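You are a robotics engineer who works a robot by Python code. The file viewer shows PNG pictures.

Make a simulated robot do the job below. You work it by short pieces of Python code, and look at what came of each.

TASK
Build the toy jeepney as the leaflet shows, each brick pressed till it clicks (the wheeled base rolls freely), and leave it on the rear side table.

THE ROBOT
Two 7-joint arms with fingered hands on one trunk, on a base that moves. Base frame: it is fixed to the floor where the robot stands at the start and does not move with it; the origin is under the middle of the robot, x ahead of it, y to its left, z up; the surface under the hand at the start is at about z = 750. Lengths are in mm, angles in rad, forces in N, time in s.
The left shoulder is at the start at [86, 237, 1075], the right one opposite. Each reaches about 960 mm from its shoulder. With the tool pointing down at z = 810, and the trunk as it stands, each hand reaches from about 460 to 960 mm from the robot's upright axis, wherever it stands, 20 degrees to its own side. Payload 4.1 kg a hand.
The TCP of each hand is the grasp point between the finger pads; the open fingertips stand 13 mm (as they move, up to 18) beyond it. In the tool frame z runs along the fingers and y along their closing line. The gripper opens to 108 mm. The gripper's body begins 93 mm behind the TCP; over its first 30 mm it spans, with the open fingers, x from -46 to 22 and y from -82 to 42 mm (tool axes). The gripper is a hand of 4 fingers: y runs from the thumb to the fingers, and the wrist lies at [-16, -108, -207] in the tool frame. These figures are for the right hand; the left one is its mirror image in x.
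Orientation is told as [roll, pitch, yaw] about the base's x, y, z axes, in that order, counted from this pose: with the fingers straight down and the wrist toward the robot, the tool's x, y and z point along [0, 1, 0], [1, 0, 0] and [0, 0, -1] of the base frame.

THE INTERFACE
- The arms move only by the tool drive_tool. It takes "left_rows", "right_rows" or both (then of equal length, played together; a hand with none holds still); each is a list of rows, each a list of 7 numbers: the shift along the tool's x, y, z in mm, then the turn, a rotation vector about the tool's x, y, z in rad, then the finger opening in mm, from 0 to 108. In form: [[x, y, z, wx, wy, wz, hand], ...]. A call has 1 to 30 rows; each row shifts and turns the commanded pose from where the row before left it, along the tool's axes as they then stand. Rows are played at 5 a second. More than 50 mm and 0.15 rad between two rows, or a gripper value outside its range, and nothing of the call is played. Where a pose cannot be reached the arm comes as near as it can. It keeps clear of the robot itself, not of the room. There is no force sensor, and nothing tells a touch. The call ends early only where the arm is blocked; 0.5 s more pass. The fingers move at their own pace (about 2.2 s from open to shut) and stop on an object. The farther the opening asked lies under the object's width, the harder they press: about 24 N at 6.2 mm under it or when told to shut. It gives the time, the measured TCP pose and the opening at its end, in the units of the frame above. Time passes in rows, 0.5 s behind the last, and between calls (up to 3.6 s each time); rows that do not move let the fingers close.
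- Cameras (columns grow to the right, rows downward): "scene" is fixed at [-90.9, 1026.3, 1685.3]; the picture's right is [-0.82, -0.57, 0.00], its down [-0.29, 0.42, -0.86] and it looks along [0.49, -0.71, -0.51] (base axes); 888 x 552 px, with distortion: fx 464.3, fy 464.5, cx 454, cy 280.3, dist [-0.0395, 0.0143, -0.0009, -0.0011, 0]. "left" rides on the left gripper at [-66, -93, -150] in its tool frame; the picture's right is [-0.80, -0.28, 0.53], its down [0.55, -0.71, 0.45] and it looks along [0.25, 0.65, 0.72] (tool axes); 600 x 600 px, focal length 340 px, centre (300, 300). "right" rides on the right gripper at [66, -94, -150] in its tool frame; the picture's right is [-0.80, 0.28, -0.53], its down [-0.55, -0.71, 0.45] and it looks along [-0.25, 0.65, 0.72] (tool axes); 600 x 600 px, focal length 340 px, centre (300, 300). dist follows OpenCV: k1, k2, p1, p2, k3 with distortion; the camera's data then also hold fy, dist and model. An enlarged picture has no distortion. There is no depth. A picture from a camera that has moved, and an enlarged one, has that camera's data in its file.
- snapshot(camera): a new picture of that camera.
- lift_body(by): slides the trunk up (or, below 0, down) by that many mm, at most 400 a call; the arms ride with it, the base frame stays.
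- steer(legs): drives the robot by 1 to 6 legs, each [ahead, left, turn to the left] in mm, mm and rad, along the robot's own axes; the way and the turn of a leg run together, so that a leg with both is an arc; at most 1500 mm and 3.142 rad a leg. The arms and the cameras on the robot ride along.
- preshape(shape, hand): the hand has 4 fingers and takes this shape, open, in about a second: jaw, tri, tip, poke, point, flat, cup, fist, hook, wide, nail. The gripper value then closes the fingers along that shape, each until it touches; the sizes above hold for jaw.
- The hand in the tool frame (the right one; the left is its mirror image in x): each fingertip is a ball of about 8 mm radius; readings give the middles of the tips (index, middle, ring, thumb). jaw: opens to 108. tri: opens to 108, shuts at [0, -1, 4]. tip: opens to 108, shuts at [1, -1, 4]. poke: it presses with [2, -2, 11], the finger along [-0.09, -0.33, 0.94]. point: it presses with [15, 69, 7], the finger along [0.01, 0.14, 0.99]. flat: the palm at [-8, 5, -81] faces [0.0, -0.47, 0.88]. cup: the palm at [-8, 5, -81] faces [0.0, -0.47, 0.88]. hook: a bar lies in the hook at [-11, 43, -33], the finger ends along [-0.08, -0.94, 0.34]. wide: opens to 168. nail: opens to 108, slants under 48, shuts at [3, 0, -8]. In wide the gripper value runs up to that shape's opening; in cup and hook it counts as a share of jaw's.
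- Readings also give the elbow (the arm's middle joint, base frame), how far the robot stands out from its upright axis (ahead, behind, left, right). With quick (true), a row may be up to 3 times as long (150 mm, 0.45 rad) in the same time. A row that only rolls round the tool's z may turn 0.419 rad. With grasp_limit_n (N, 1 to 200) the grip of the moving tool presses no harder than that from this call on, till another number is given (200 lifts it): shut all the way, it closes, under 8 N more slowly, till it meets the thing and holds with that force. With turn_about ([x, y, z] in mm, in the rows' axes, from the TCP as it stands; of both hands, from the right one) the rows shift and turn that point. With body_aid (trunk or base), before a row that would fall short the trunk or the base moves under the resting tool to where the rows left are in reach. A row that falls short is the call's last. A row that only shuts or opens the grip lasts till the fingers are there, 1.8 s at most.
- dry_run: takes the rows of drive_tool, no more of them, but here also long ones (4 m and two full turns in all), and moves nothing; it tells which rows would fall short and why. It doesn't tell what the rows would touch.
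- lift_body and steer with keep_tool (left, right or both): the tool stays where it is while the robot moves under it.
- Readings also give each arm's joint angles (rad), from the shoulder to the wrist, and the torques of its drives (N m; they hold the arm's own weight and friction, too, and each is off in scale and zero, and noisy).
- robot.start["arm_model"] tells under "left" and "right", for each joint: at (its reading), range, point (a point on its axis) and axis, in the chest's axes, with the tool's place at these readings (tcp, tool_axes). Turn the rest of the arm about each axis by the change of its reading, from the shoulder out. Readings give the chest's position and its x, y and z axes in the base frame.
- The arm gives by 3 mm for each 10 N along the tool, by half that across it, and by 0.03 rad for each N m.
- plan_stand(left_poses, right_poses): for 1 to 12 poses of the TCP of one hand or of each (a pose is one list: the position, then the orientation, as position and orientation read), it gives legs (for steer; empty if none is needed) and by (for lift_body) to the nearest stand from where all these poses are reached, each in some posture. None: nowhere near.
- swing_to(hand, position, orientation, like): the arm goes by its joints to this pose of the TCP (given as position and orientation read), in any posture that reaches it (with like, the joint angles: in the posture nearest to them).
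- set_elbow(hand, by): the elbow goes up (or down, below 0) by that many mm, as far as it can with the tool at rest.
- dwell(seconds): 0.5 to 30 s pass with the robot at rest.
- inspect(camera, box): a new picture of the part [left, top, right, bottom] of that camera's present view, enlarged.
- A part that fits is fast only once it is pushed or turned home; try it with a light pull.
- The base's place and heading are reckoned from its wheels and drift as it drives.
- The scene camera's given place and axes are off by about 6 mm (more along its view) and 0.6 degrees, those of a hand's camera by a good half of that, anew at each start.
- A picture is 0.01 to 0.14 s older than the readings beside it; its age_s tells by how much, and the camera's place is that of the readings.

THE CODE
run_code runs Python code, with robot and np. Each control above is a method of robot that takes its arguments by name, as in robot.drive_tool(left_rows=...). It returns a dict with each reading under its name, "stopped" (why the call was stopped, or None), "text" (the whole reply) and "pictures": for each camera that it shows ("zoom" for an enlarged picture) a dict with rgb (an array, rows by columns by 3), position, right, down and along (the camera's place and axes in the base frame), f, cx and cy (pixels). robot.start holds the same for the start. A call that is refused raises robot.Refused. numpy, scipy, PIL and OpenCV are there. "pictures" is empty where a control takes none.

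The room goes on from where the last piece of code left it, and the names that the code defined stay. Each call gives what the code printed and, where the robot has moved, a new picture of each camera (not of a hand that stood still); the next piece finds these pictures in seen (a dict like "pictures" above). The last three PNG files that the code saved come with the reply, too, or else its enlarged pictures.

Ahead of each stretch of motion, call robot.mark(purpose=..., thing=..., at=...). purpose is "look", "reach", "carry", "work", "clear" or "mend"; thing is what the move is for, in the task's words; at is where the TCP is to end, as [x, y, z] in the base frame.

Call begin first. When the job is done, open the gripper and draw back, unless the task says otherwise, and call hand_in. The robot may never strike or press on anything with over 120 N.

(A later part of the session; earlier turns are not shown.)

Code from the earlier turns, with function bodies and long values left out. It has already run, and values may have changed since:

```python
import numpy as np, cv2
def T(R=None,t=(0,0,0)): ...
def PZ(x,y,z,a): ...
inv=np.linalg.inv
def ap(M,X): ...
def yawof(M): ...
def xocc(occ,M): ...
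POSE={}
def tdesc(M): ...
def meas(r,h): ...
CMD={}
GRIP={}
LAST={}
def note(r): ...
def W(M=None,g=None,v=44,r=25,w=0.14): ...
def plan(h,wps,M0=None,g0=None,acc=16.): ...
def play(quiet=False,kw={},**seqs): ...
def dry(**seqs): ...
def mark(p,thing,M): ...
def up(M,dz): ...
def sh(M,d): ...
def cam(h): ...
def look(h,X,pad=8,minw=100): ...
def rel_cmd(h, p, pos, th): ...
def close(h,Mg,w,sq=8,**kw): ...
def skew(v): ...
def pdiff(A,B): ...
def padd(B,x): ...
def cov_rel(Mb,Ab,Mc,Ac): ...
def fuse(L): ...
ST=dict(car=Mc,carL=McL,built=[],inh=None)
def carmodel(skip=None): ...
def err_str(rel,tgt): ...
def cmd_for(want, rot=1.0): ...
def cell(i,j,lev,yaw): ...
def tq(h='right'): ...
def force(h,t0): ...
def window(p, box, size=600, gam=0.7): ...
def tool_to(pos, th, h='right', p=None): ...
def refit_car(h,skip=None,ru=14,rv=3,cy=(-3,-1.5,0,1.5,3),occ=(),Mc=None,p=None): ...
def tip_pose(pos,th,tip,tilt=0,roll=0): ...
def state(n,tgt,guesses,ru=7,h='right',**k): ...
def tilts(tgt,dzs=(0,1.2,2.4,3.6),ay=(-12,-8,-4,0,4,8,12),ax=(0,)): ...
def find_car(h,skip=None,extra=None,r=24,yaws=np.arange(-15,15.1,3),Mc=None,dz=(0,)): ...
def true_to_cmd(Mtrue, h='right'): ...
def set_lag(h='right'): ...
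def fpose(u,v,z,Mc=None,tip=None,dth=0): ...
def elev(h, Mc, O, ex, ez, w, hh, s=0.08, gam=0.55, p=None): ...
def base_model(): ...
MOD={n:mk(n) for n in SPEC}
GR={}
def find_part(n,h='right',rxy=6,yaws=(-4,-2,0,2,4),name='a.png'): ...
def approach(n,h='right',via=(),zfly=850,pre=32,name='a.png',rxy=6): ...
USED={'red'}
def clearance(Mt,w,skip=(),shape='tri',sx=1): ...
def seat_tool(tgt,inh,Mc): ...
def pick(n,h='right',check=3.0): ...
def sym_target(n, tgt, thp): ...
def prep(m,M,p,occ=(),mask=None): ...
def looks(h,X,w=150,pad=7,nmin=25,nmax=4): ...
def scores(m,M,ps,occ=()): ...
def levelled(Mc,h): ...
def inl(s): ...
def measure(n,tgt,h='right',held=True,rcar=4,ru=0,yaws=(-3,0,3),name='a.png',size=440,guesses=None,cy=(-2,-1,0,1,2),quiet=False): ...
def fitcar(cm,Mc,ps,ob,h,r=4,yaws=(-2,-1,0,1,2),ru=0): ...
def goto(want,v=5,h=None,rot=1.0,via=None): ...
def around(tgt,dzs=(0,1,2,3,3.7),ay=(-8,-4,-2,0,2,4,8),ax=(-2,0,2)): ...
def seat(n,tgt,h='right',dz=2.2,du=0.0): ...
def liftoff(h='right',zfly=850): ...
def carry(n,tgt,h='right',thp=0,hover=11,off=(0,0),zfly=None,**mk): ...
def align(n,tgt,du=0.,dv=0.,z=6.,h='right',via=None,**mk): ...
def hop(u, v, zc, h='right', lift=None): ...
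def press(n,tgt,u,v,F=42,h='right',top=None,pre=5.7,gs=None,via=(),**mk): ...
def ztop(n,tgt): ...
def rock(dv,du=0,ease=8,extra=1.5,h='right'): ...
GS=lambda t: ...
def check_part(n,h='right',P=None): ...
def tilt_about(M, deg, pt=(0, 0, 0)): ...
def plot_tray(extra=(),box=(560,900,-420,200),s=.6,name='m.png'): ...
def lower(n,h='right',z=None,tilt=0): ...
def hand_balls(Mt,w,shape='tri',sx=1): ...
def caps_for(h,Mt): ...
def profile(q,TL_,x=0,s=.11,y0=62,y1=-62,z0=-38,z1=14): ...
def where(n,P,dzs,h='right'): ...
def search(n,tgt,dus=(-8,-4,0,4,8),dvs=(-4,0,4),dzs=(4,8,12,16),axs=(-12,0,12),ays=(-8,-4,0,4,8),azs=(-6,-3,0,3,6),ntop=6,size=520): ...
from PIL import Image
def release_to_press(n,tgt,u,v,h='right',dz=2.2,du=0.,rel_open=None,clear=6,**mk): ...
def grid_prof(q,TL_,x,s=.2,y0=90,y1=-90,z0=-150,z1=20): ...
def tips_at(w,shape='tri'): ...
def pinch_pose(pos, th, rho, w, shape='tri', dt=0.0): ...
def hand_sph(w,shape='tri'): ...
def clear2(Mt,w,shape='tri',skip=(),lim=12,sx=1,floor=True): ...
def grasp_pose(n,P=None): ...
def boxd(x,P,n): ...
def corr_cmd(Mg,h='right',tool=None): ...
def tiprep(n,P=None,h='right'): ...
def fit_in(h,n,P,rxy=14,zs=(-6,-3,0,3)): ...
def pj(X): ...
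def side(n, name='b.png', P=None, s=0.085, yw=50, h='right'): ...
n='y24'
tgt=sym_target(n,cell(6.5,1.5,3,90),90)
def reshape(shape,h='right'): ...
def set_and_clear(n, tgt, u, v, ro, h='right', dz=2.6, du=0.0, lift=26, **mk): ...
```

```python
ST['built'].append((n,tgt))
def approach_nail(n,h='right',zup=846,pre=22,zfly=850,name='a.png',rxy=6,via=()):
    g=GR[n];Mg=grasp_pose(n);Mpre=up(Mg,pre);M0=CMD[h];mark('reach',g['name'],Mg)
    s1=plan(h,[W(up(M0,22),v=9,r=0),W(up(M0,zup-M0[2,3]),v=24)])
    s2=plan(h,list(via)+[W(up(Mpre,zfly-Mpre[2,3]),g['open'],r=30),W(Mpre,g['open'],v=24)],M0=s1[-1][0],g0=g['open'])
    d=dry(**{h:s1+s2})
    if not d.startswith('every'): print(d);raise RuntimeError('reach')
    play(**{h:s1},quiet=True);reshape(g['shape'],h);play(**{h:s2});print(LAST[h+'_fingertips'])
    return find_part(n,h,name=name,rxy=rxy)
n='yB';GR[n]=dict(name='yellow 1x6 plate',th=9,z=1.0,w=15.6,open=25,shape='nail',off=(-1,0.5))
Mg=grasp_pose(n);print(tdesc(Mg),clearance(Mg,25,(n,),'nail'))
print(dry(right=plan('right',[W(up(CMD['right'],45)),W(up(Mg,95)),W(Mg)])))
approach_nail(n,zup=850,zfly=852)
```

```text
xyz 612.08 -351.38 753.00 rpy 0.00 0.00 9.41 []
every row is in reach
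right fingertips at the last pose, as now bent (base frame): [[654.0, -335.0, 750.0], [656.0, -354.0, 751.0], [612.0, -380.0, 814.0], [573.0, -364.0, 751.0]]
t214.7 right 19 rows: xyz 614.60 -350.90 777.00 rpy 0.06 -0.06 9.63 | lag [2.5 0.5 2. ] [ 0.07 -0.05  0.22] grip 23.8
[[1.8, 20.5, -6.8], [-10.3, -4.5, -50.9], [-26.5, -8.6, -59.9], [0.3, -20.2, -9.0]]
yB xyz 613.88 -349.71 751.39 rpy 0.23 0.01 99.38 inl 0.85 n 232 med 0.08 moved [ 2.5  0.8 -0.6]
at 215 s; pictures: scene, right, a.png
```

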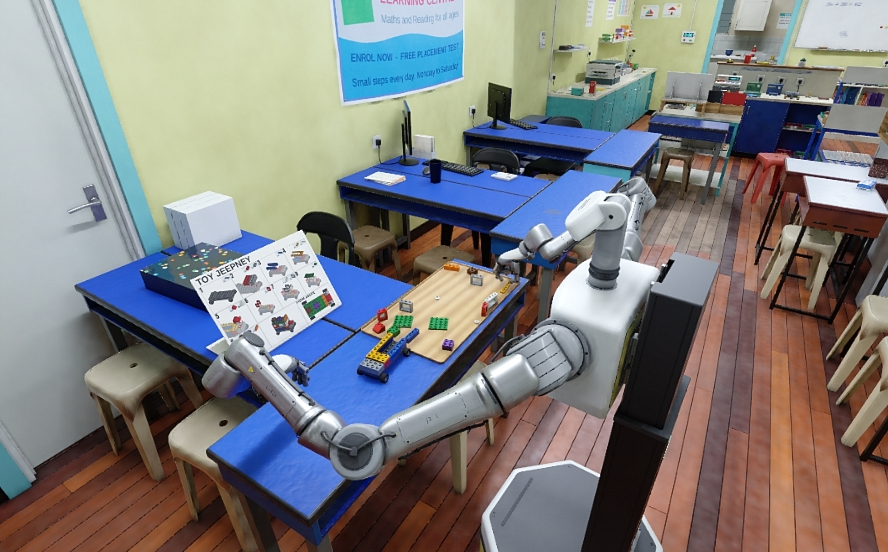

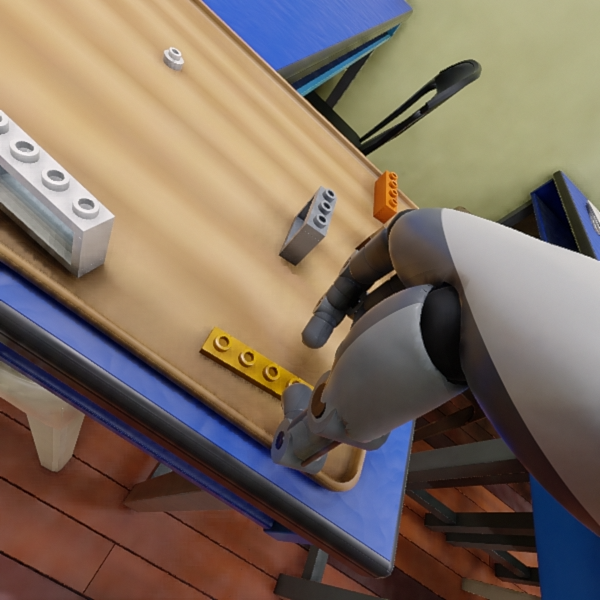

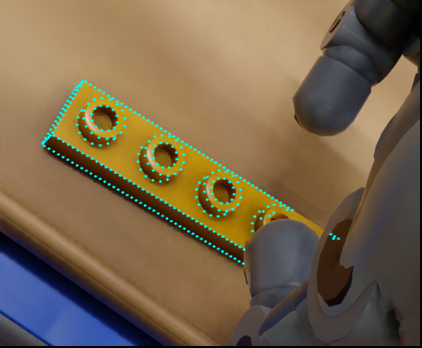

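```python
def nail_down(n,h='right'):
    g=GR[n];Mg=grasp_pose(n);Mgc=corr_cmd(Mg,h);mark('reach',g['name'],Mgc);ST['t0']=tq(h)
    play(**{h:plan(h,[W(up(Mgc,7),g['open'],v=10,r=2),W(Mgc,g['open'],v=3.5)])});print('force',force(h,ST['t0']))
    M=check_part(n,h);tiprep(n,M,h);return M
def nail_shut(n,F=3.5,rows=6,h='right'):
    Mgc=CMD[h];play(**{h:[(Mgc,0.)]*rows},kw=dict(grasp_limit_n=F));print('force',force(h,ST['t0']))
    M=check_part(n,h,P=ST['pM']);tiprep(n,M,h);return M
GR[n].update(off=(-1.6,1.0),z=0.7)
M=nail_down(n)
t=ap(inv(PZ(*M[:3,3],yawof(M)))@meas(LAST,'right'),LAST['right_fingertips'])
if max(t[0,2],t[3,2]-1)<11.6: M=nail_shut(n)
```

```text
t215.8 right 4 rows: xyz 613.10 -352.70 756.90 rpy -0.11 0.17 9.68 | lag [ 2.1 -1.5  6.5] [-0.09  0.1   0.51] grip 25.7
force [ 5.  -1.  12.4]
in tool xyz 2.64 -1.85 2.67 rpy -178.56 -0.08 0.35 inl 0.84 n 231 med 0.07 | z 754.4 tips [[1.8, 20.5, -6.8], [-9.2, -3.7, -50.7], [-26.5, -8.6, -59.9], [-0.2, -20.0, -10.6]]
   tips in part frame [[-0.8, -20.8, 9.3], [-11.9, 3.3, 53.3], [-3.0, 19.7, 13.2]] tool [[1.8, 20.5, -6.8], [-9.2, -3.7, -50.7], [-0.2, -20.0, -10.6]]
at 216 s; pictures: scene, right, a.png
```

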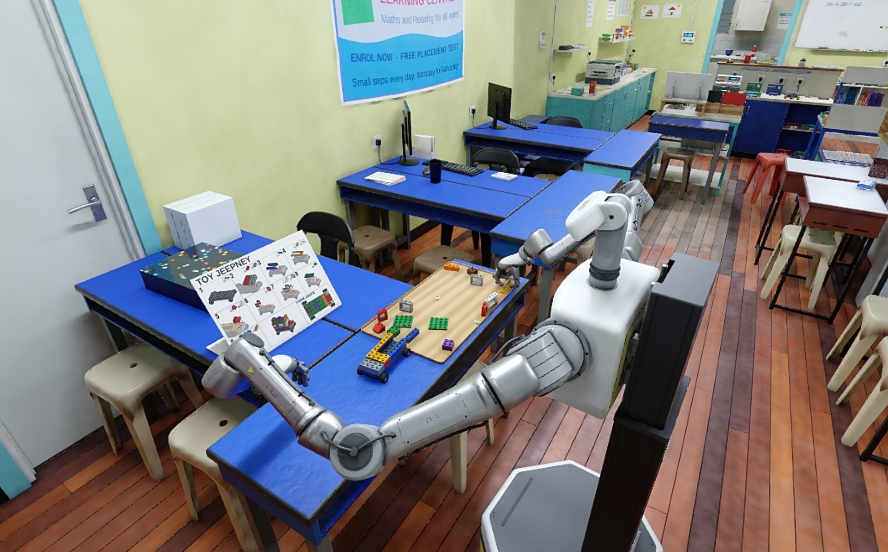

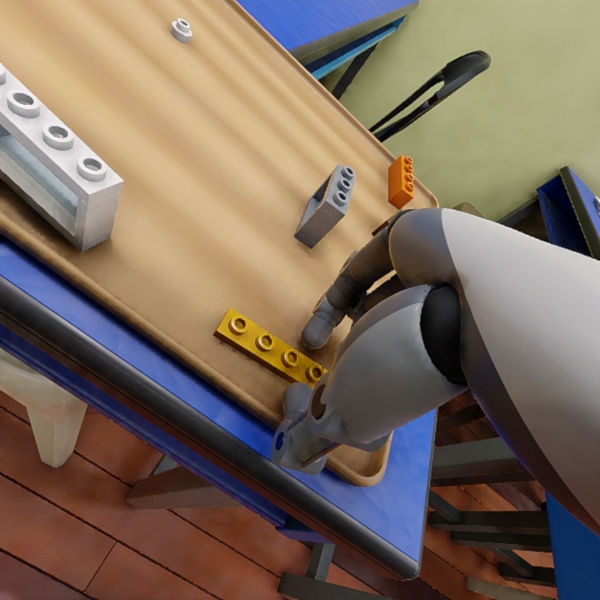

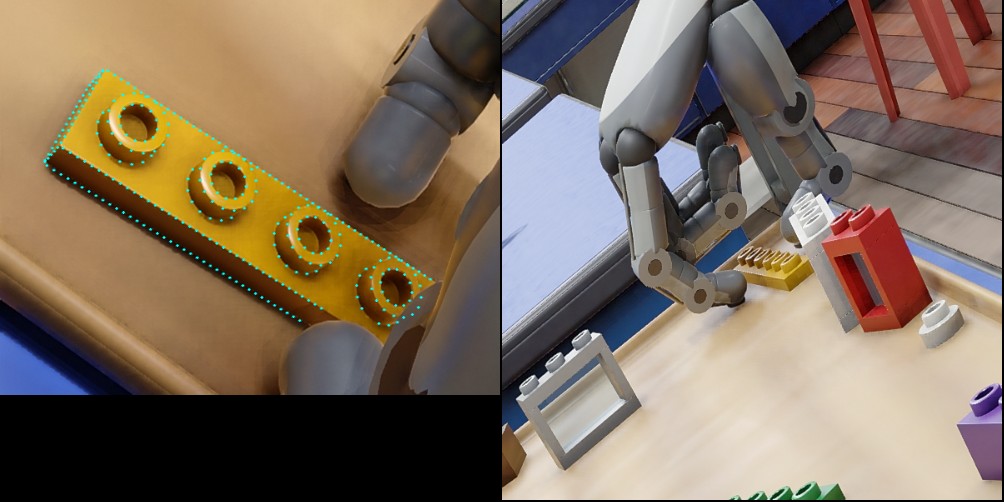

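```python
Mgc=CMD['right'];M1=up(Mgc@T(t=(0.8,0,0)),2.0)
play(right=[(up(Mgc@T(t=(0.4,0,0)),1.0),0.),(M1,0.)]+[(M1,0.)]*6,kw=dict(grasp_limit_n=4));print('force',force('right',ST['t0']))
M=check_part(n,P=ST['pM']);tiprep(n,M)
```

```text
t217.8 right 8 rows: xyz 615.00 -348.70 755.20 rpy 0.06 -0.17 9.63 | lag [4.1 1.7 2.8] [ 0.14 -0.21  0.45] grip 3.7
force [ 8.7 -0.1  5.9]
in tool xyz 1.74 -4.83 5.46 rpy -179.88 0.28 -2.13 inl 0.89 n 192 med 0.05 | z 749.6 tips [[3.9, 5.7, -7.6], [-9.2, -3.4, -59.2], [-27.4, -6.0, -66.9], [1.8, -9.0, -11.4]]
   tips in part frame [[2.7, -9.1, 13.2], [-10.1, 0.7, 64.8], [1.1, 5.7, 17.0]] tool [[3.9, 5.7, -7.6], [-9.2, -3.4, -59.2], [1.8, -9.0, -11.4]]
at 218 s; pictures: scene, right, a.png
```

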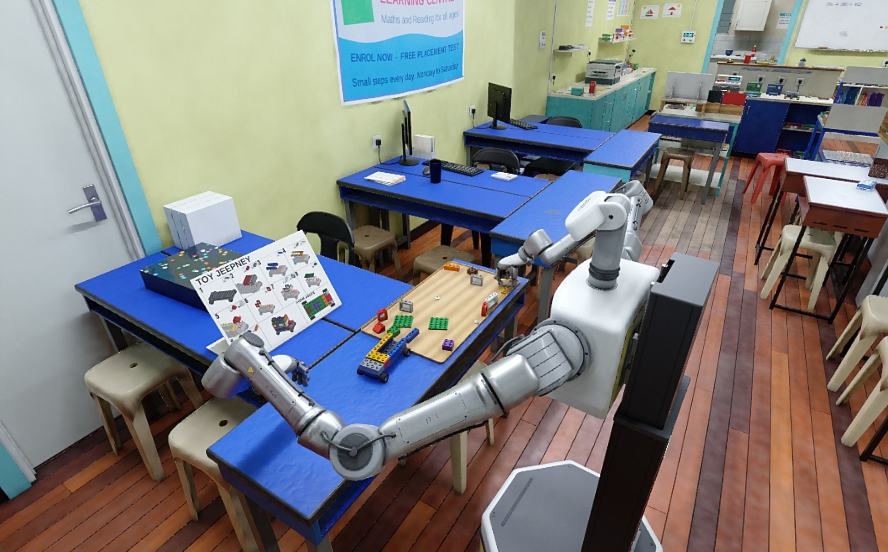

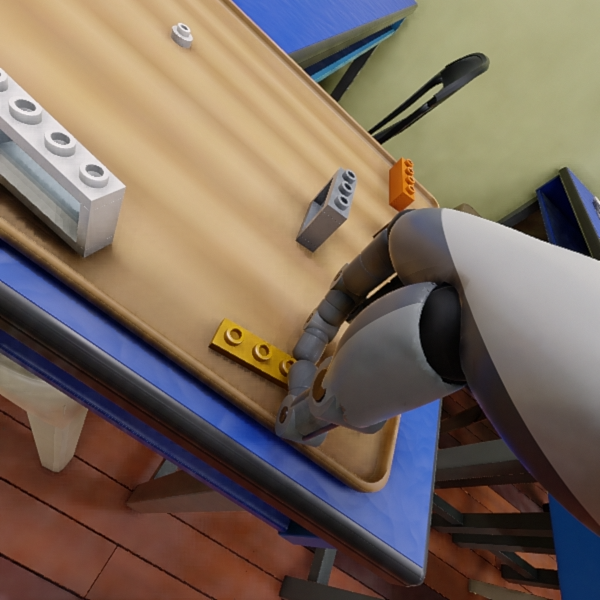

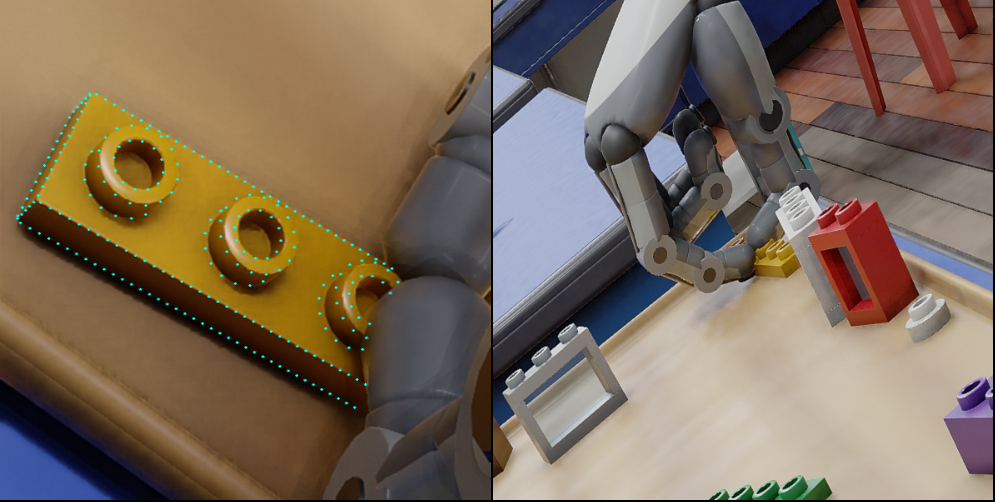

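```python
Tt=cam('right')['tool']
q=look('left',ap(sh(Tt,(0,-10,-9)),np.array([[a,b,c] for a in(-6,6) for b in(-45,35) for c in(-25,10)])),1,minw=30)
Image.fromarray(cv2.resize((255*(q['rgb']/255.)**.7).astype(np.uint8),(900,900),interpolation=cv2.INTER_CUBIC)).save('a.png')
z=robot.inspect(camera='scene',box=[470,250,560,306])['pictures']['zoom']['rgb'];Image.fromarray(z).save('b.png')
q=look('right',ap(Tt,np.array([[a,b,c] for a in(-50,50) for b in(-45,15) for c in(-15,8)])),1,minw=30)
Image.fromarray(cv2.resize((255*(q['rgb']/255.)**.6).astype(np.uint8),(900,900),interpolation=cv2.INTER_CUBIC)).save('c.png')
M=where(n,up(ST['pM'],2.5),(0,)) if False else None
```

```text
at 218 s; pictures: a.png, b.png, c.png
```

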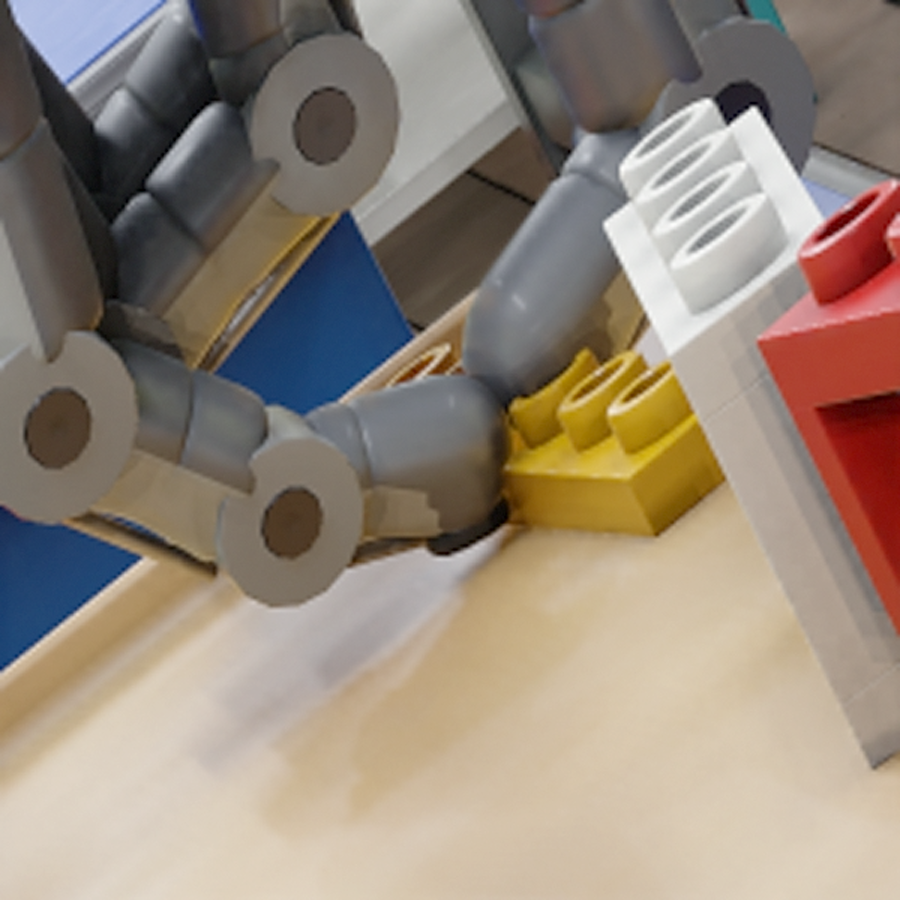

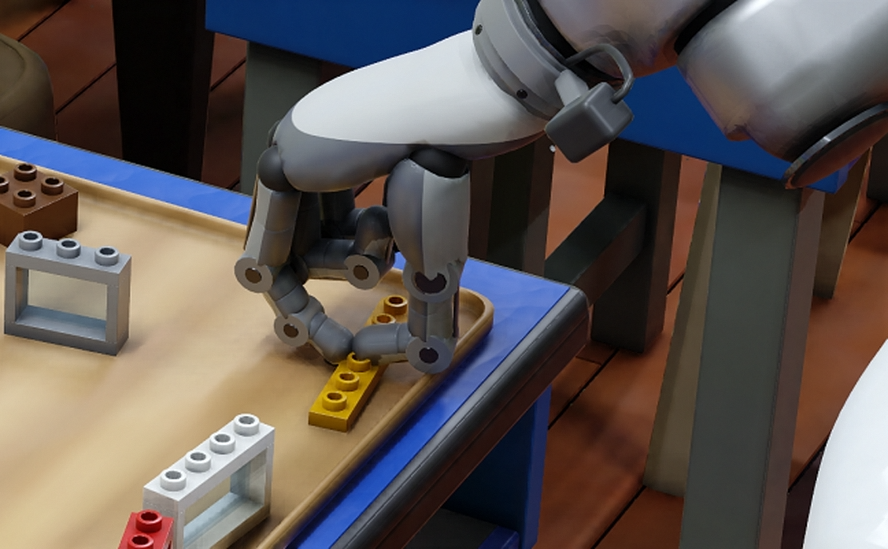

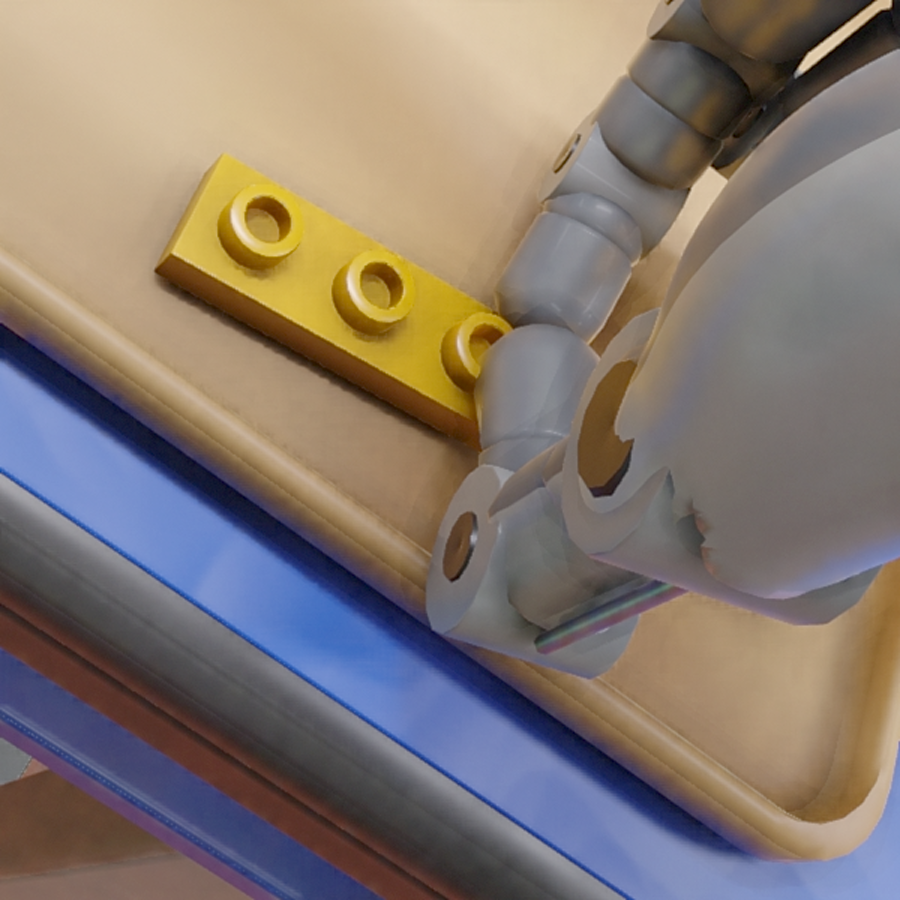

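```python
Mgc=CMD['right'];P0=ST['pM'].copy();P0[:3,3]+=(-1.9,0.9,2.8)
dx=Mgc[:3,1]
mark('carry','yellow 1x6 plate',up(Mgc,15))
r=play(right=[(up(Mgc,3),0.),(sh(up(Mgc,9),dx*1.5),0.),(sh(up(Mgc,16),dx*5),0.)]);print(r['right_fingertips'])
M=where(n,sh(P0,dx*3),(0,7,13));tiprep(n,M)
```

```text
t218.7 right 3 rows: xyz 619.80 -351.40 768.50 rpy 0.06 -0.11 9.63 | lag [ 4.  -1.8  0.1] [ 0.13 -0.15  0.45] grip 1.7
[[4.2, 5.4, -7.7], [-9.2, -3.4, -59.2], [-27.4, -6.0, -66.9], [2.0, -8.5, -10.6]]
yB xyz 612.46 -350.53 765.45 rpy 3.93 4.16 99.91 inl 0.90 n 191 med 0.08 | in tool xyz 1.11 -6.68 4.08 rpy -176.03 -4.26 -0.24
   tips in part frame [[2.0, -12.5, 10.8], [-11.4, -3.5, 62.2], [-0.1, 1.4, 13.6]] tool [[4.2, 5.4, -7.7], [-9.2, -3.4, -59.2], [2.0, -8.5, -10.6]]
at 219 s; pictures: scene, right, a.png
```

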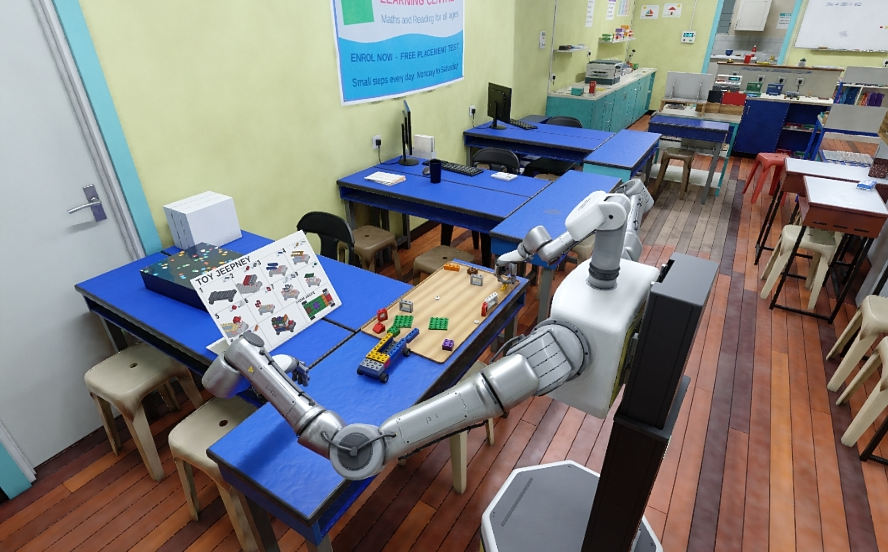

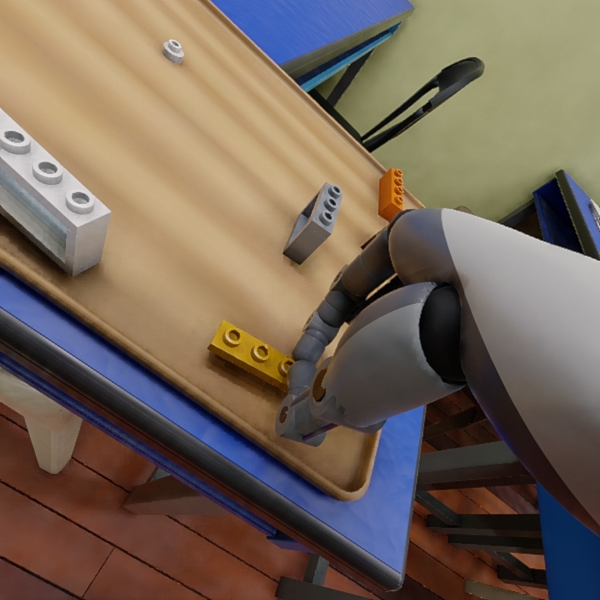

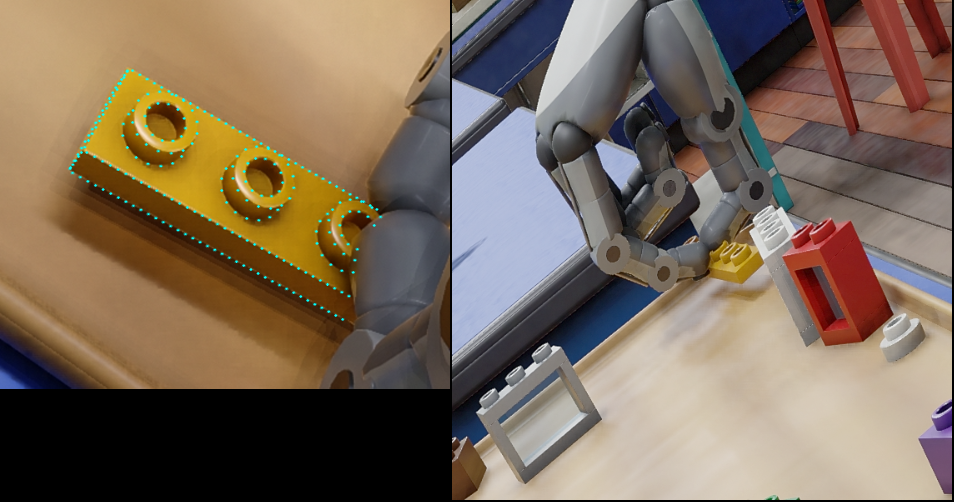

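```python
ST['inh']=inv(ST['pp']['tool'])@ST['pM'];USED.add(n)
tgt=sym_target(n,cell(2.5,3,3,0),0);ST['tgt']=tgt
Mh=seat_tool(sh(tgt,(-4,0,10)),ST['inh'],ST['car']);print(tdesc(Mh))
M0=CMD['right'];mark('carry',GR[n]['name'],Mh)
def at(M,x,y,z): N=M.copy();N[:3,3]=(x,y,z);return N
s=plan('right',[W(at(M0,640,-320,800),r=25,v=30),W(at(Mh,655,0,802),r=50,v=49),W(at(Mh,672,120,830),r=40,v=49),W(up(Mh,8),r=8,v=49),W(Mh,v=12)],acc=18)
d_=dry(right=s);print(len(s),d_.split('\n')[0])
assert d_.startswith('every')
for k,(M,g) in enumerate(s):
    c=clearance(M,2,(n,),'nail')
    if c: print(k,c)
    assert all(x>4 for _,x in c)
r=play(right=s);print(r['right_fingertips'])
rel=measure(n,tgt,size=600);set_lag('right')
```

```text
xyz 684.15 216.03 815.25 rpy 4.28 -3.95 9.34
15 every row is in reach
t222.9 right 15 rows: xyz 681.00 214.20 816.20 rpy 4.35 -4.01 9.57 | lag [-3.1 -1.8  1. ] [ 0.09 -0.04  0.24] grip 0.8
[[3.8, 4.4, -8.8], [-8.7, -3.5, -58.0], [-27.4, -6.0, -66.9], [2.5, -7.7, -10.2]]
 r: du -2.61 dv 0.63 dz 10.27 | rot -1.89 -0.26 0.24 [0.86 n 190; car 0.89 n 308]
 l: du -4.66 dv 1.58 dz 10.53 | rot -2.82 0.05 0.18 [0.89 n 200; car 0.82 n 125]
=> du -2.54 dv 1.34 dz 11.30 | rot -2.03 -0.04 0.13  (sd [0.12 0.11 0.13])  car 695.9 255.0 780.8 yaw 99.6
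   in hand xyz 1.32 -6.31 3.19 rpy -177.77 -4.47 -0.15
at 223 s; pictures: scene, right, a.png
```

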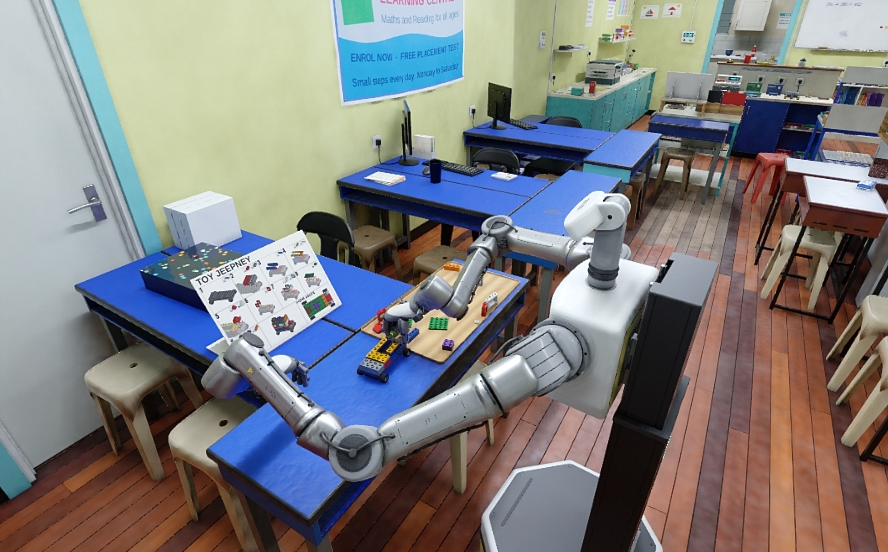

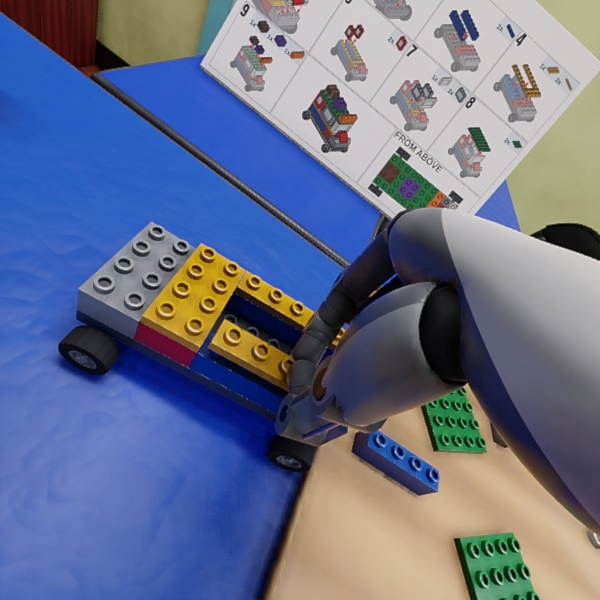

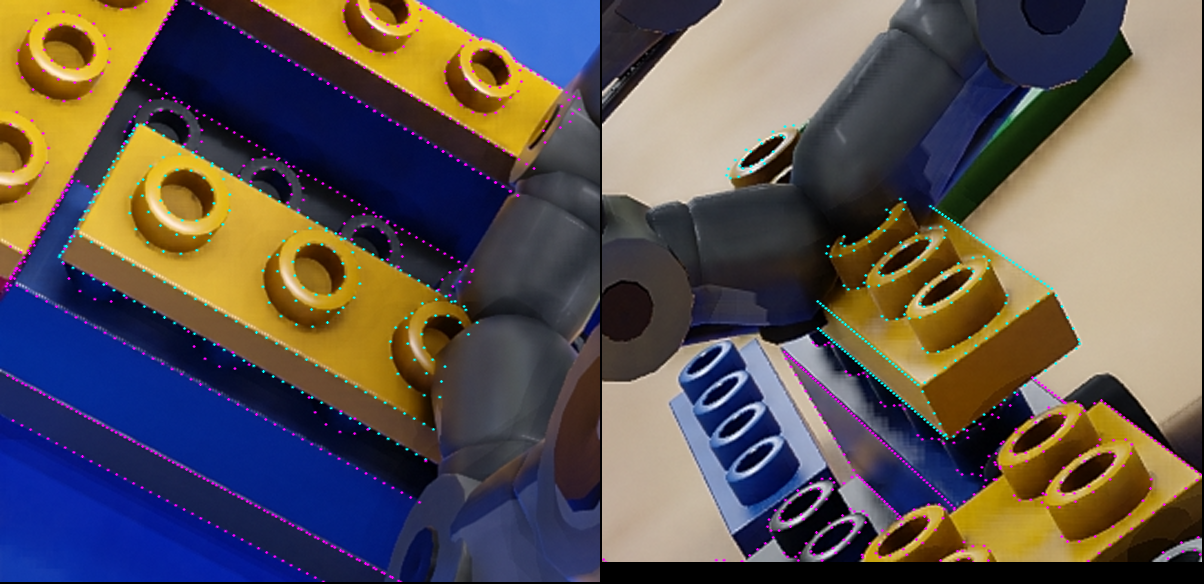

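```python
ok=align(n,tgt,du=-0.6,z=5.8,size=600);print(ok,LAST['right_fingertips'])
```

```text
t223.5 right 2 rows: xyz 684.00 218.00 809.00 rpy 4.24 -1.78 9.63 | lag [-1.2 -0.1 -0.5] [-0.02  0.15  0.43] grip 0.8
 r: du -0.61 dv -1.56 dz 4.30 | rot 0.11 0.26 0.02 [0.91 n 190; car 0.94 n 306]
 l: du -2.20 dv -0.75 dz 4.36 | rot 0.59 0.26 0.14 [0.90 n 187; car 0.85 n 118]
=> du -0.51 dv -1.00 dz 5.02 | rot 0.60 0.18 0.10  (sd [0.11 0.11 0.13])  car 696.5 254.9 781.3 yaw 99.6
   in hand xyz 1.33 -6.37 3.19 rpy -177.34 -4.50 -0.11
True [[3.8, 4.4, -8.8], [-8.7, -3.5, -58.0], [-27.4, -6.0, -66.9], [2.5, -7.7, -10.2]]
at 224 s; pictures: scene, right, a.png
```

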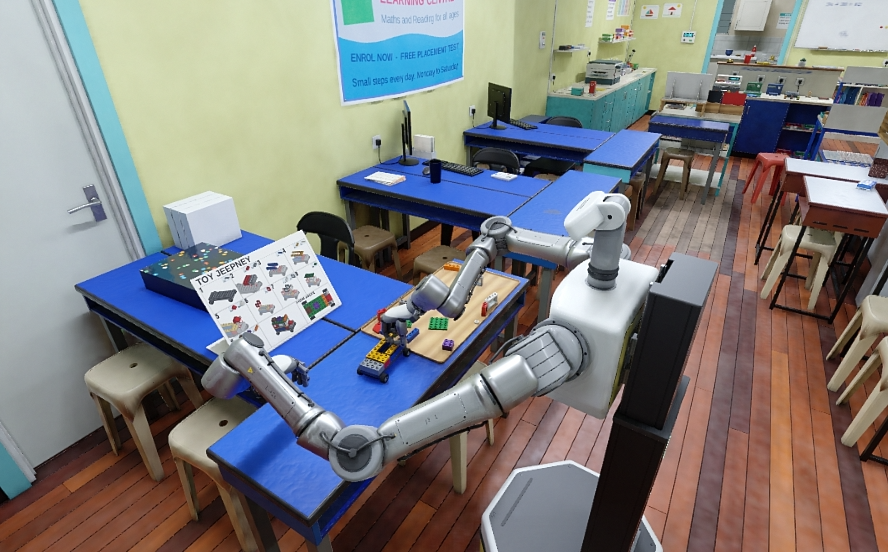

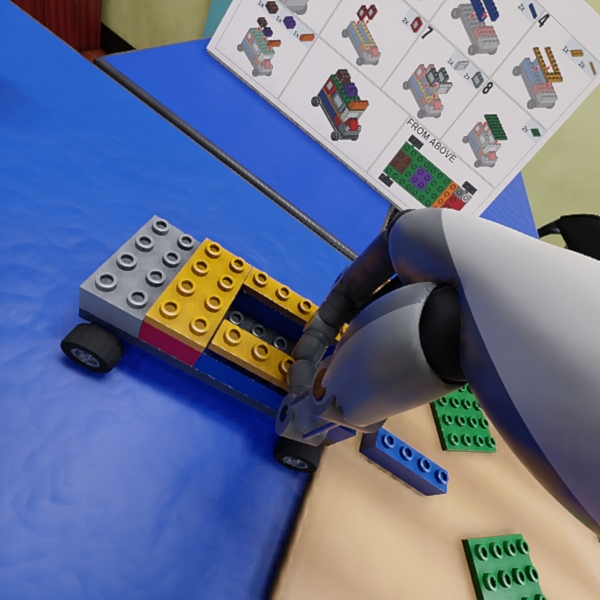

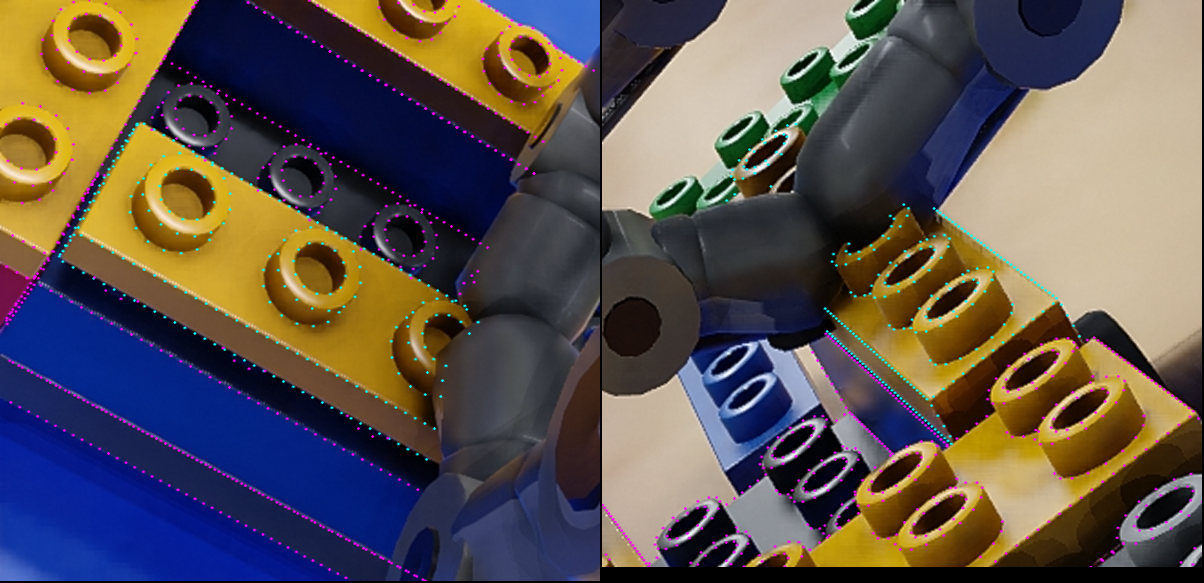

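```python
def set_and_clear(n,tgt,u,v,ro,h='right',dz=2.6,du=0.,lift=26,shift=(0,0,0),stop=False,**mk):
    g=GR[n];s,M2=seat(n,tgt,h,dz,du);play(**{h:s},quiet=True)
    A=fpose(u,v,ztop(n,tgt)+3.7+6);mark('work',g['name'],A)
    M3=M2@T(t=shift);g0=LAST[h+'_gripper_width'];k=max(2,int((ro-g0)/8))
    play(**{h:[(M2@T(t=np.array(shift)*(i+1)/k),g0+(ro-g0)*(i+1)/k) for i in range(k)]},kw=dict(grasp_limit_n=200),quiet=True);print('open',LAST[h+'_gripper_width'])
    rel=measure(n,tgt,held=False,ru=7,guesses=[up(tgt,3.7)]+tilts(tgt,(2.5,3.7,4.5),(-3,0,3),np.arange(-12,13,4)),name='b.png',size=500)
    e=ST['err']
    if not(ST['ok'] and abs(e[0])<1.5 and abs(e[1])<1.8 and e[2]<5): return rel
    A=fpose(u,v,ztop(n,tgt)+3.7+6);zc=max(M3[2,3]+lift,A[2,3]+10)
    play(**{h:plan(h,[W(up(M3,zc-M3[2,3]),ro,v=10,r=5),W(up(A,zc-A[2,3]),ro+20,v=22)])})
    reshape('tri',h)
    play(**{h:plan(h,[W(A,70,v=8)])+[(A,70)]*2});ST['t0']=tq(h)
    rel=measure(n,tgt,held=False,guesses=[rel]+tilts(tgt,(2.5,3.7,4.5),(-3,0,3),np.arange(-12,13,4)),**mk);set_lag(h);return rel
rel=set_and_clear(n,tgt,-32,24+3.6,31,dz=1.8,du=-0.2,shift=(0,-2,0),size=600)
```

```text
open 31.4
 r: du -0.24 dv 0.24 dz 2.89 | rot -6.55 2.30 -0.36 [0.94 n 222; car 0.95 n 287]
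 l: du -2.66 dv 1.19 dz 2.62 | rot -7.44 1.81 -0.07 [0.94 n 329; car 0.72 n 175]
=> du -0.06 dv 0.78 dz 3.62 | rot -7.16 1.69 -0.16  (sd [0.1  0.08 0.11])  car 692.1 253.2 781.6 yaw 100.3
   tips [[-33.5, -6.8, 32.8], [-46.4, 22.9, 75.1], [-34.2, 40.5, 33.3]]
t228.7 right 7 rows: xyz 628.00 209.20 847.00 rpy 0.11 -0.17 10.83 | lag [-0.4  0.3  1.9] [ 0.14 -0.15  0.56] grip 50.2
t231.3 right 6 rows: xyz 627.90 207.60 835.50 rpy 0.00 -0.06 10.83 | lag [-0.5 -1.3  0.4] [ 0.01 -0.06  0.56] grip 70.5
 r: du -0.28 dv 0.13 dz 3.04 | rot -6.84 2.34 -0.45 [0.93 n 284; car 0.93 n 296]
 l: du -2.34 dv 1.12 dz 2.72 | rot -7.26 1.74 -0.05 [0.95 n 306; car 0.75 n 188]
=> du -0.00 dv 0.73 dz 3.70 | rot -6.97 1.75 -0.08  (sd [0.11 0.09 0.1 ])  car 692.0 254.2 781.7 yaw 100.4
   tips [[-22.2, 26.9, 50.2], [-41.2, 26.1, 49.3], [-37.6, 112.8, 50.1]]
at 231 s; pictures: scene, right, b.png, a.png
```

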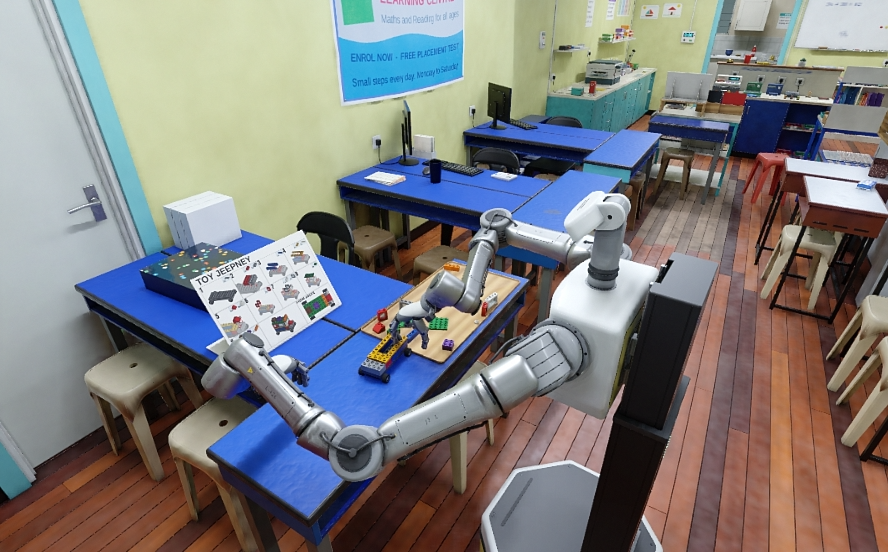

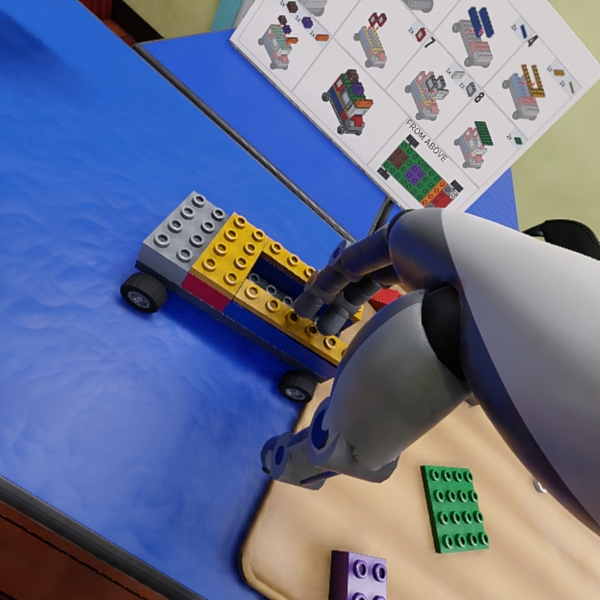

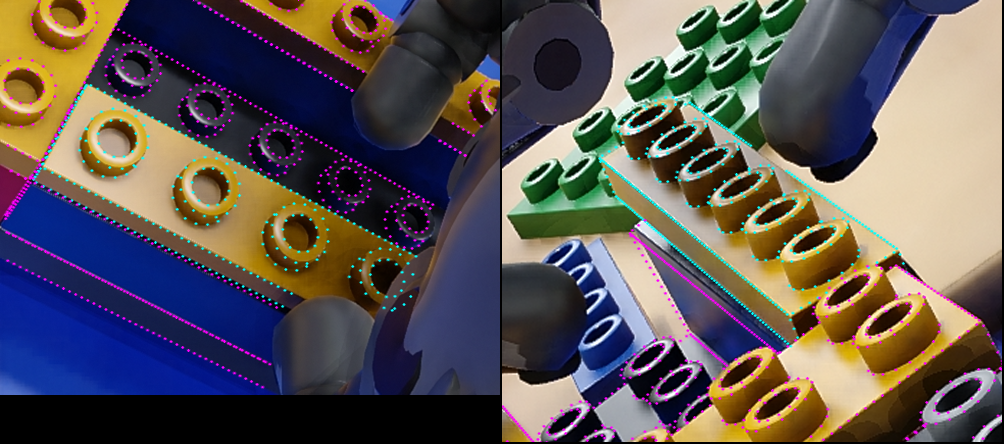

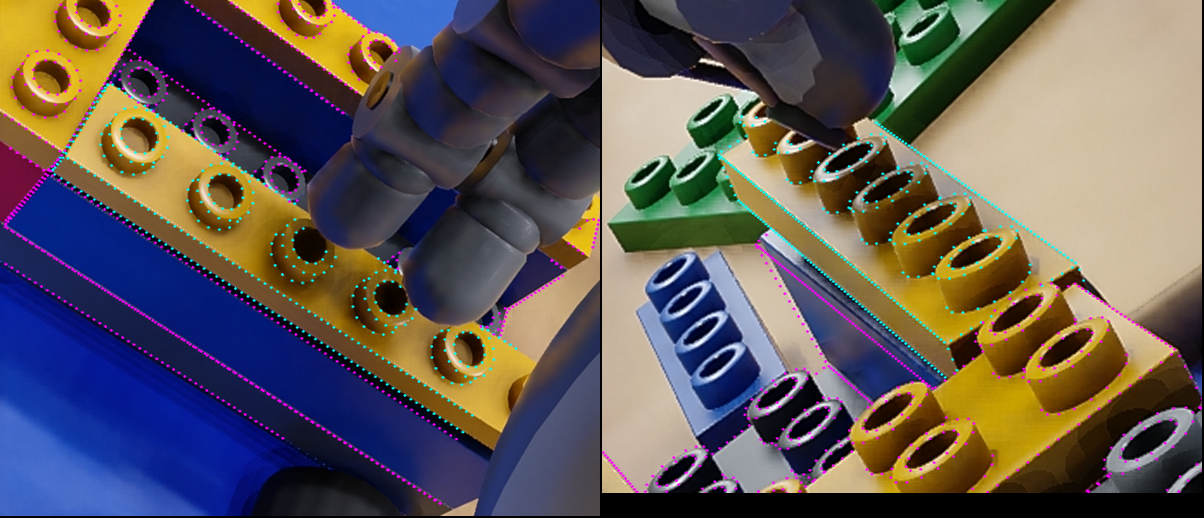

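```python
rel=press(n,tgt,-33.5,24+3.2,F=38,pre=6.5,size=600)
```

```text
t233.2 right 7 rows: xyz 630.50 209.40 821.20 rpy 0.57 -2.86 10.77 | lag [ 1.6  2.1 14.9] [ 1.09 -2.71  0.43] grip 71.6
   force [-0.5  3.  36.9]
 r: du -0.05 dv -0.51 dz -0.57 | rot -0.68 -0.16 0.14 [0.94 n 201; car 0.92 n 274]
 l: du -0.13 dv 0.37 dz -0.01 | rot -0.71 0.12 -0.19 [0.96 n 240; car 0.86 n 181]
=> du 0.03 dv 0.29 dz 0.22 | rot -0.43 0.18 -0.18  (sd [0.11 0.1  0.12])  car 692.2 254.3 781.8 yaw 100.3
   tips [[-24.4, 25.5, 38.3], [-42.4, 25.6, 39.6], [-39.7, 110.1, 34.3]]
at 233 s; pictures: scene, right, a.png
```

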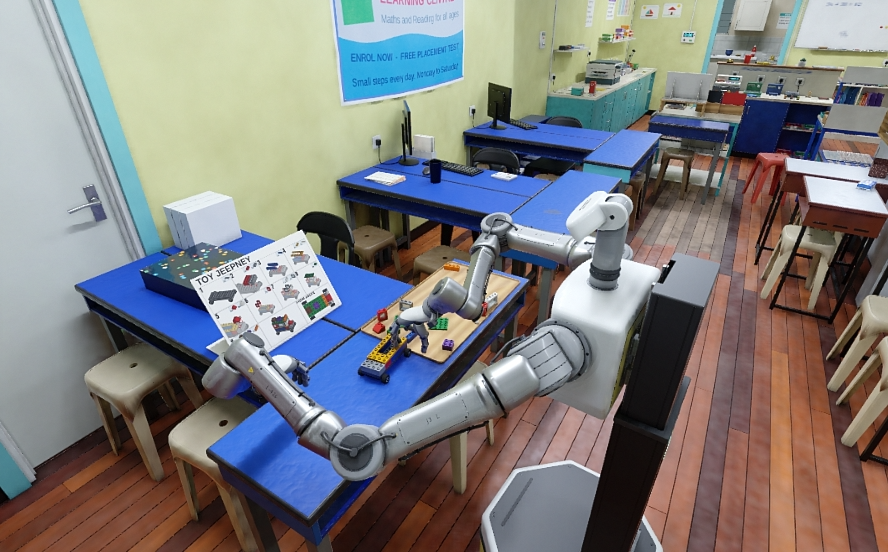

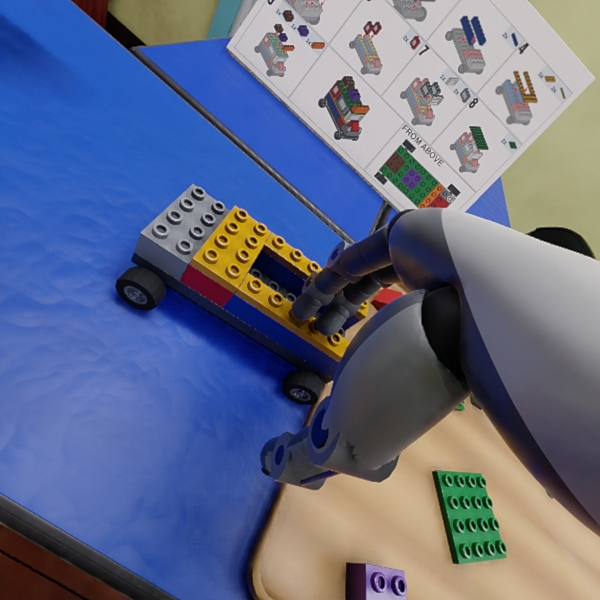

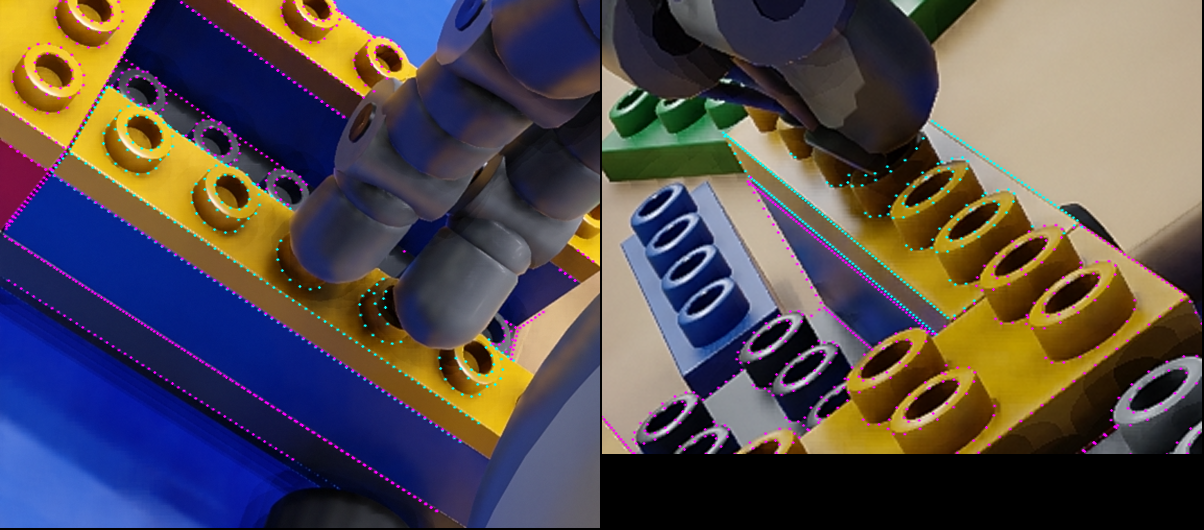

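```python
ST['built'].append((n,tgt))
n='rA';GR[n]=dict(name='white round plate',th=10,z=0.9,w=15.6,open=23,shape='nail',off=(-1.8,0.3))
Mg=grasp_pose(n);print(tdesc(Mg),clearance(Mg,23,(n,),'nail'),MOD[n].size)
approach_nail(n,zup=850,zfly=848)
q=look('right',ap(POSE[n],MOD[n].X),6,minw=40);Image.fromarray(cv2.resize(q['rgb'],(700,700))).save('b.png')
```

```text
xyz 782.14 -131.50 752.90 rpy 0.00 0.00 10.00 [] (16.0, 16.0, 6.3999999999999995)
t239.2 right 13 rows: xyz 783.10 -132.00 776.10 rpy 0.00 0.00 10.20 | lag [ 1.  -0.5  1.2] [0.  0.  0.2] grip 21.9
[[1.8, 19.0, -6.5], [-8.7, -3.7, -50.5], [-26.7, -7.8, -59.2], [0.3, -20.3, -8.6]]
rA xyz 781.98 -129.70 752.24 rpy 0.00 -0.00 0.00 inl 0.90 n 57 med 0.05 moved [0.5 0.1 0.2]
at 239 s; pictures: scene, right, a.png, b.png
```

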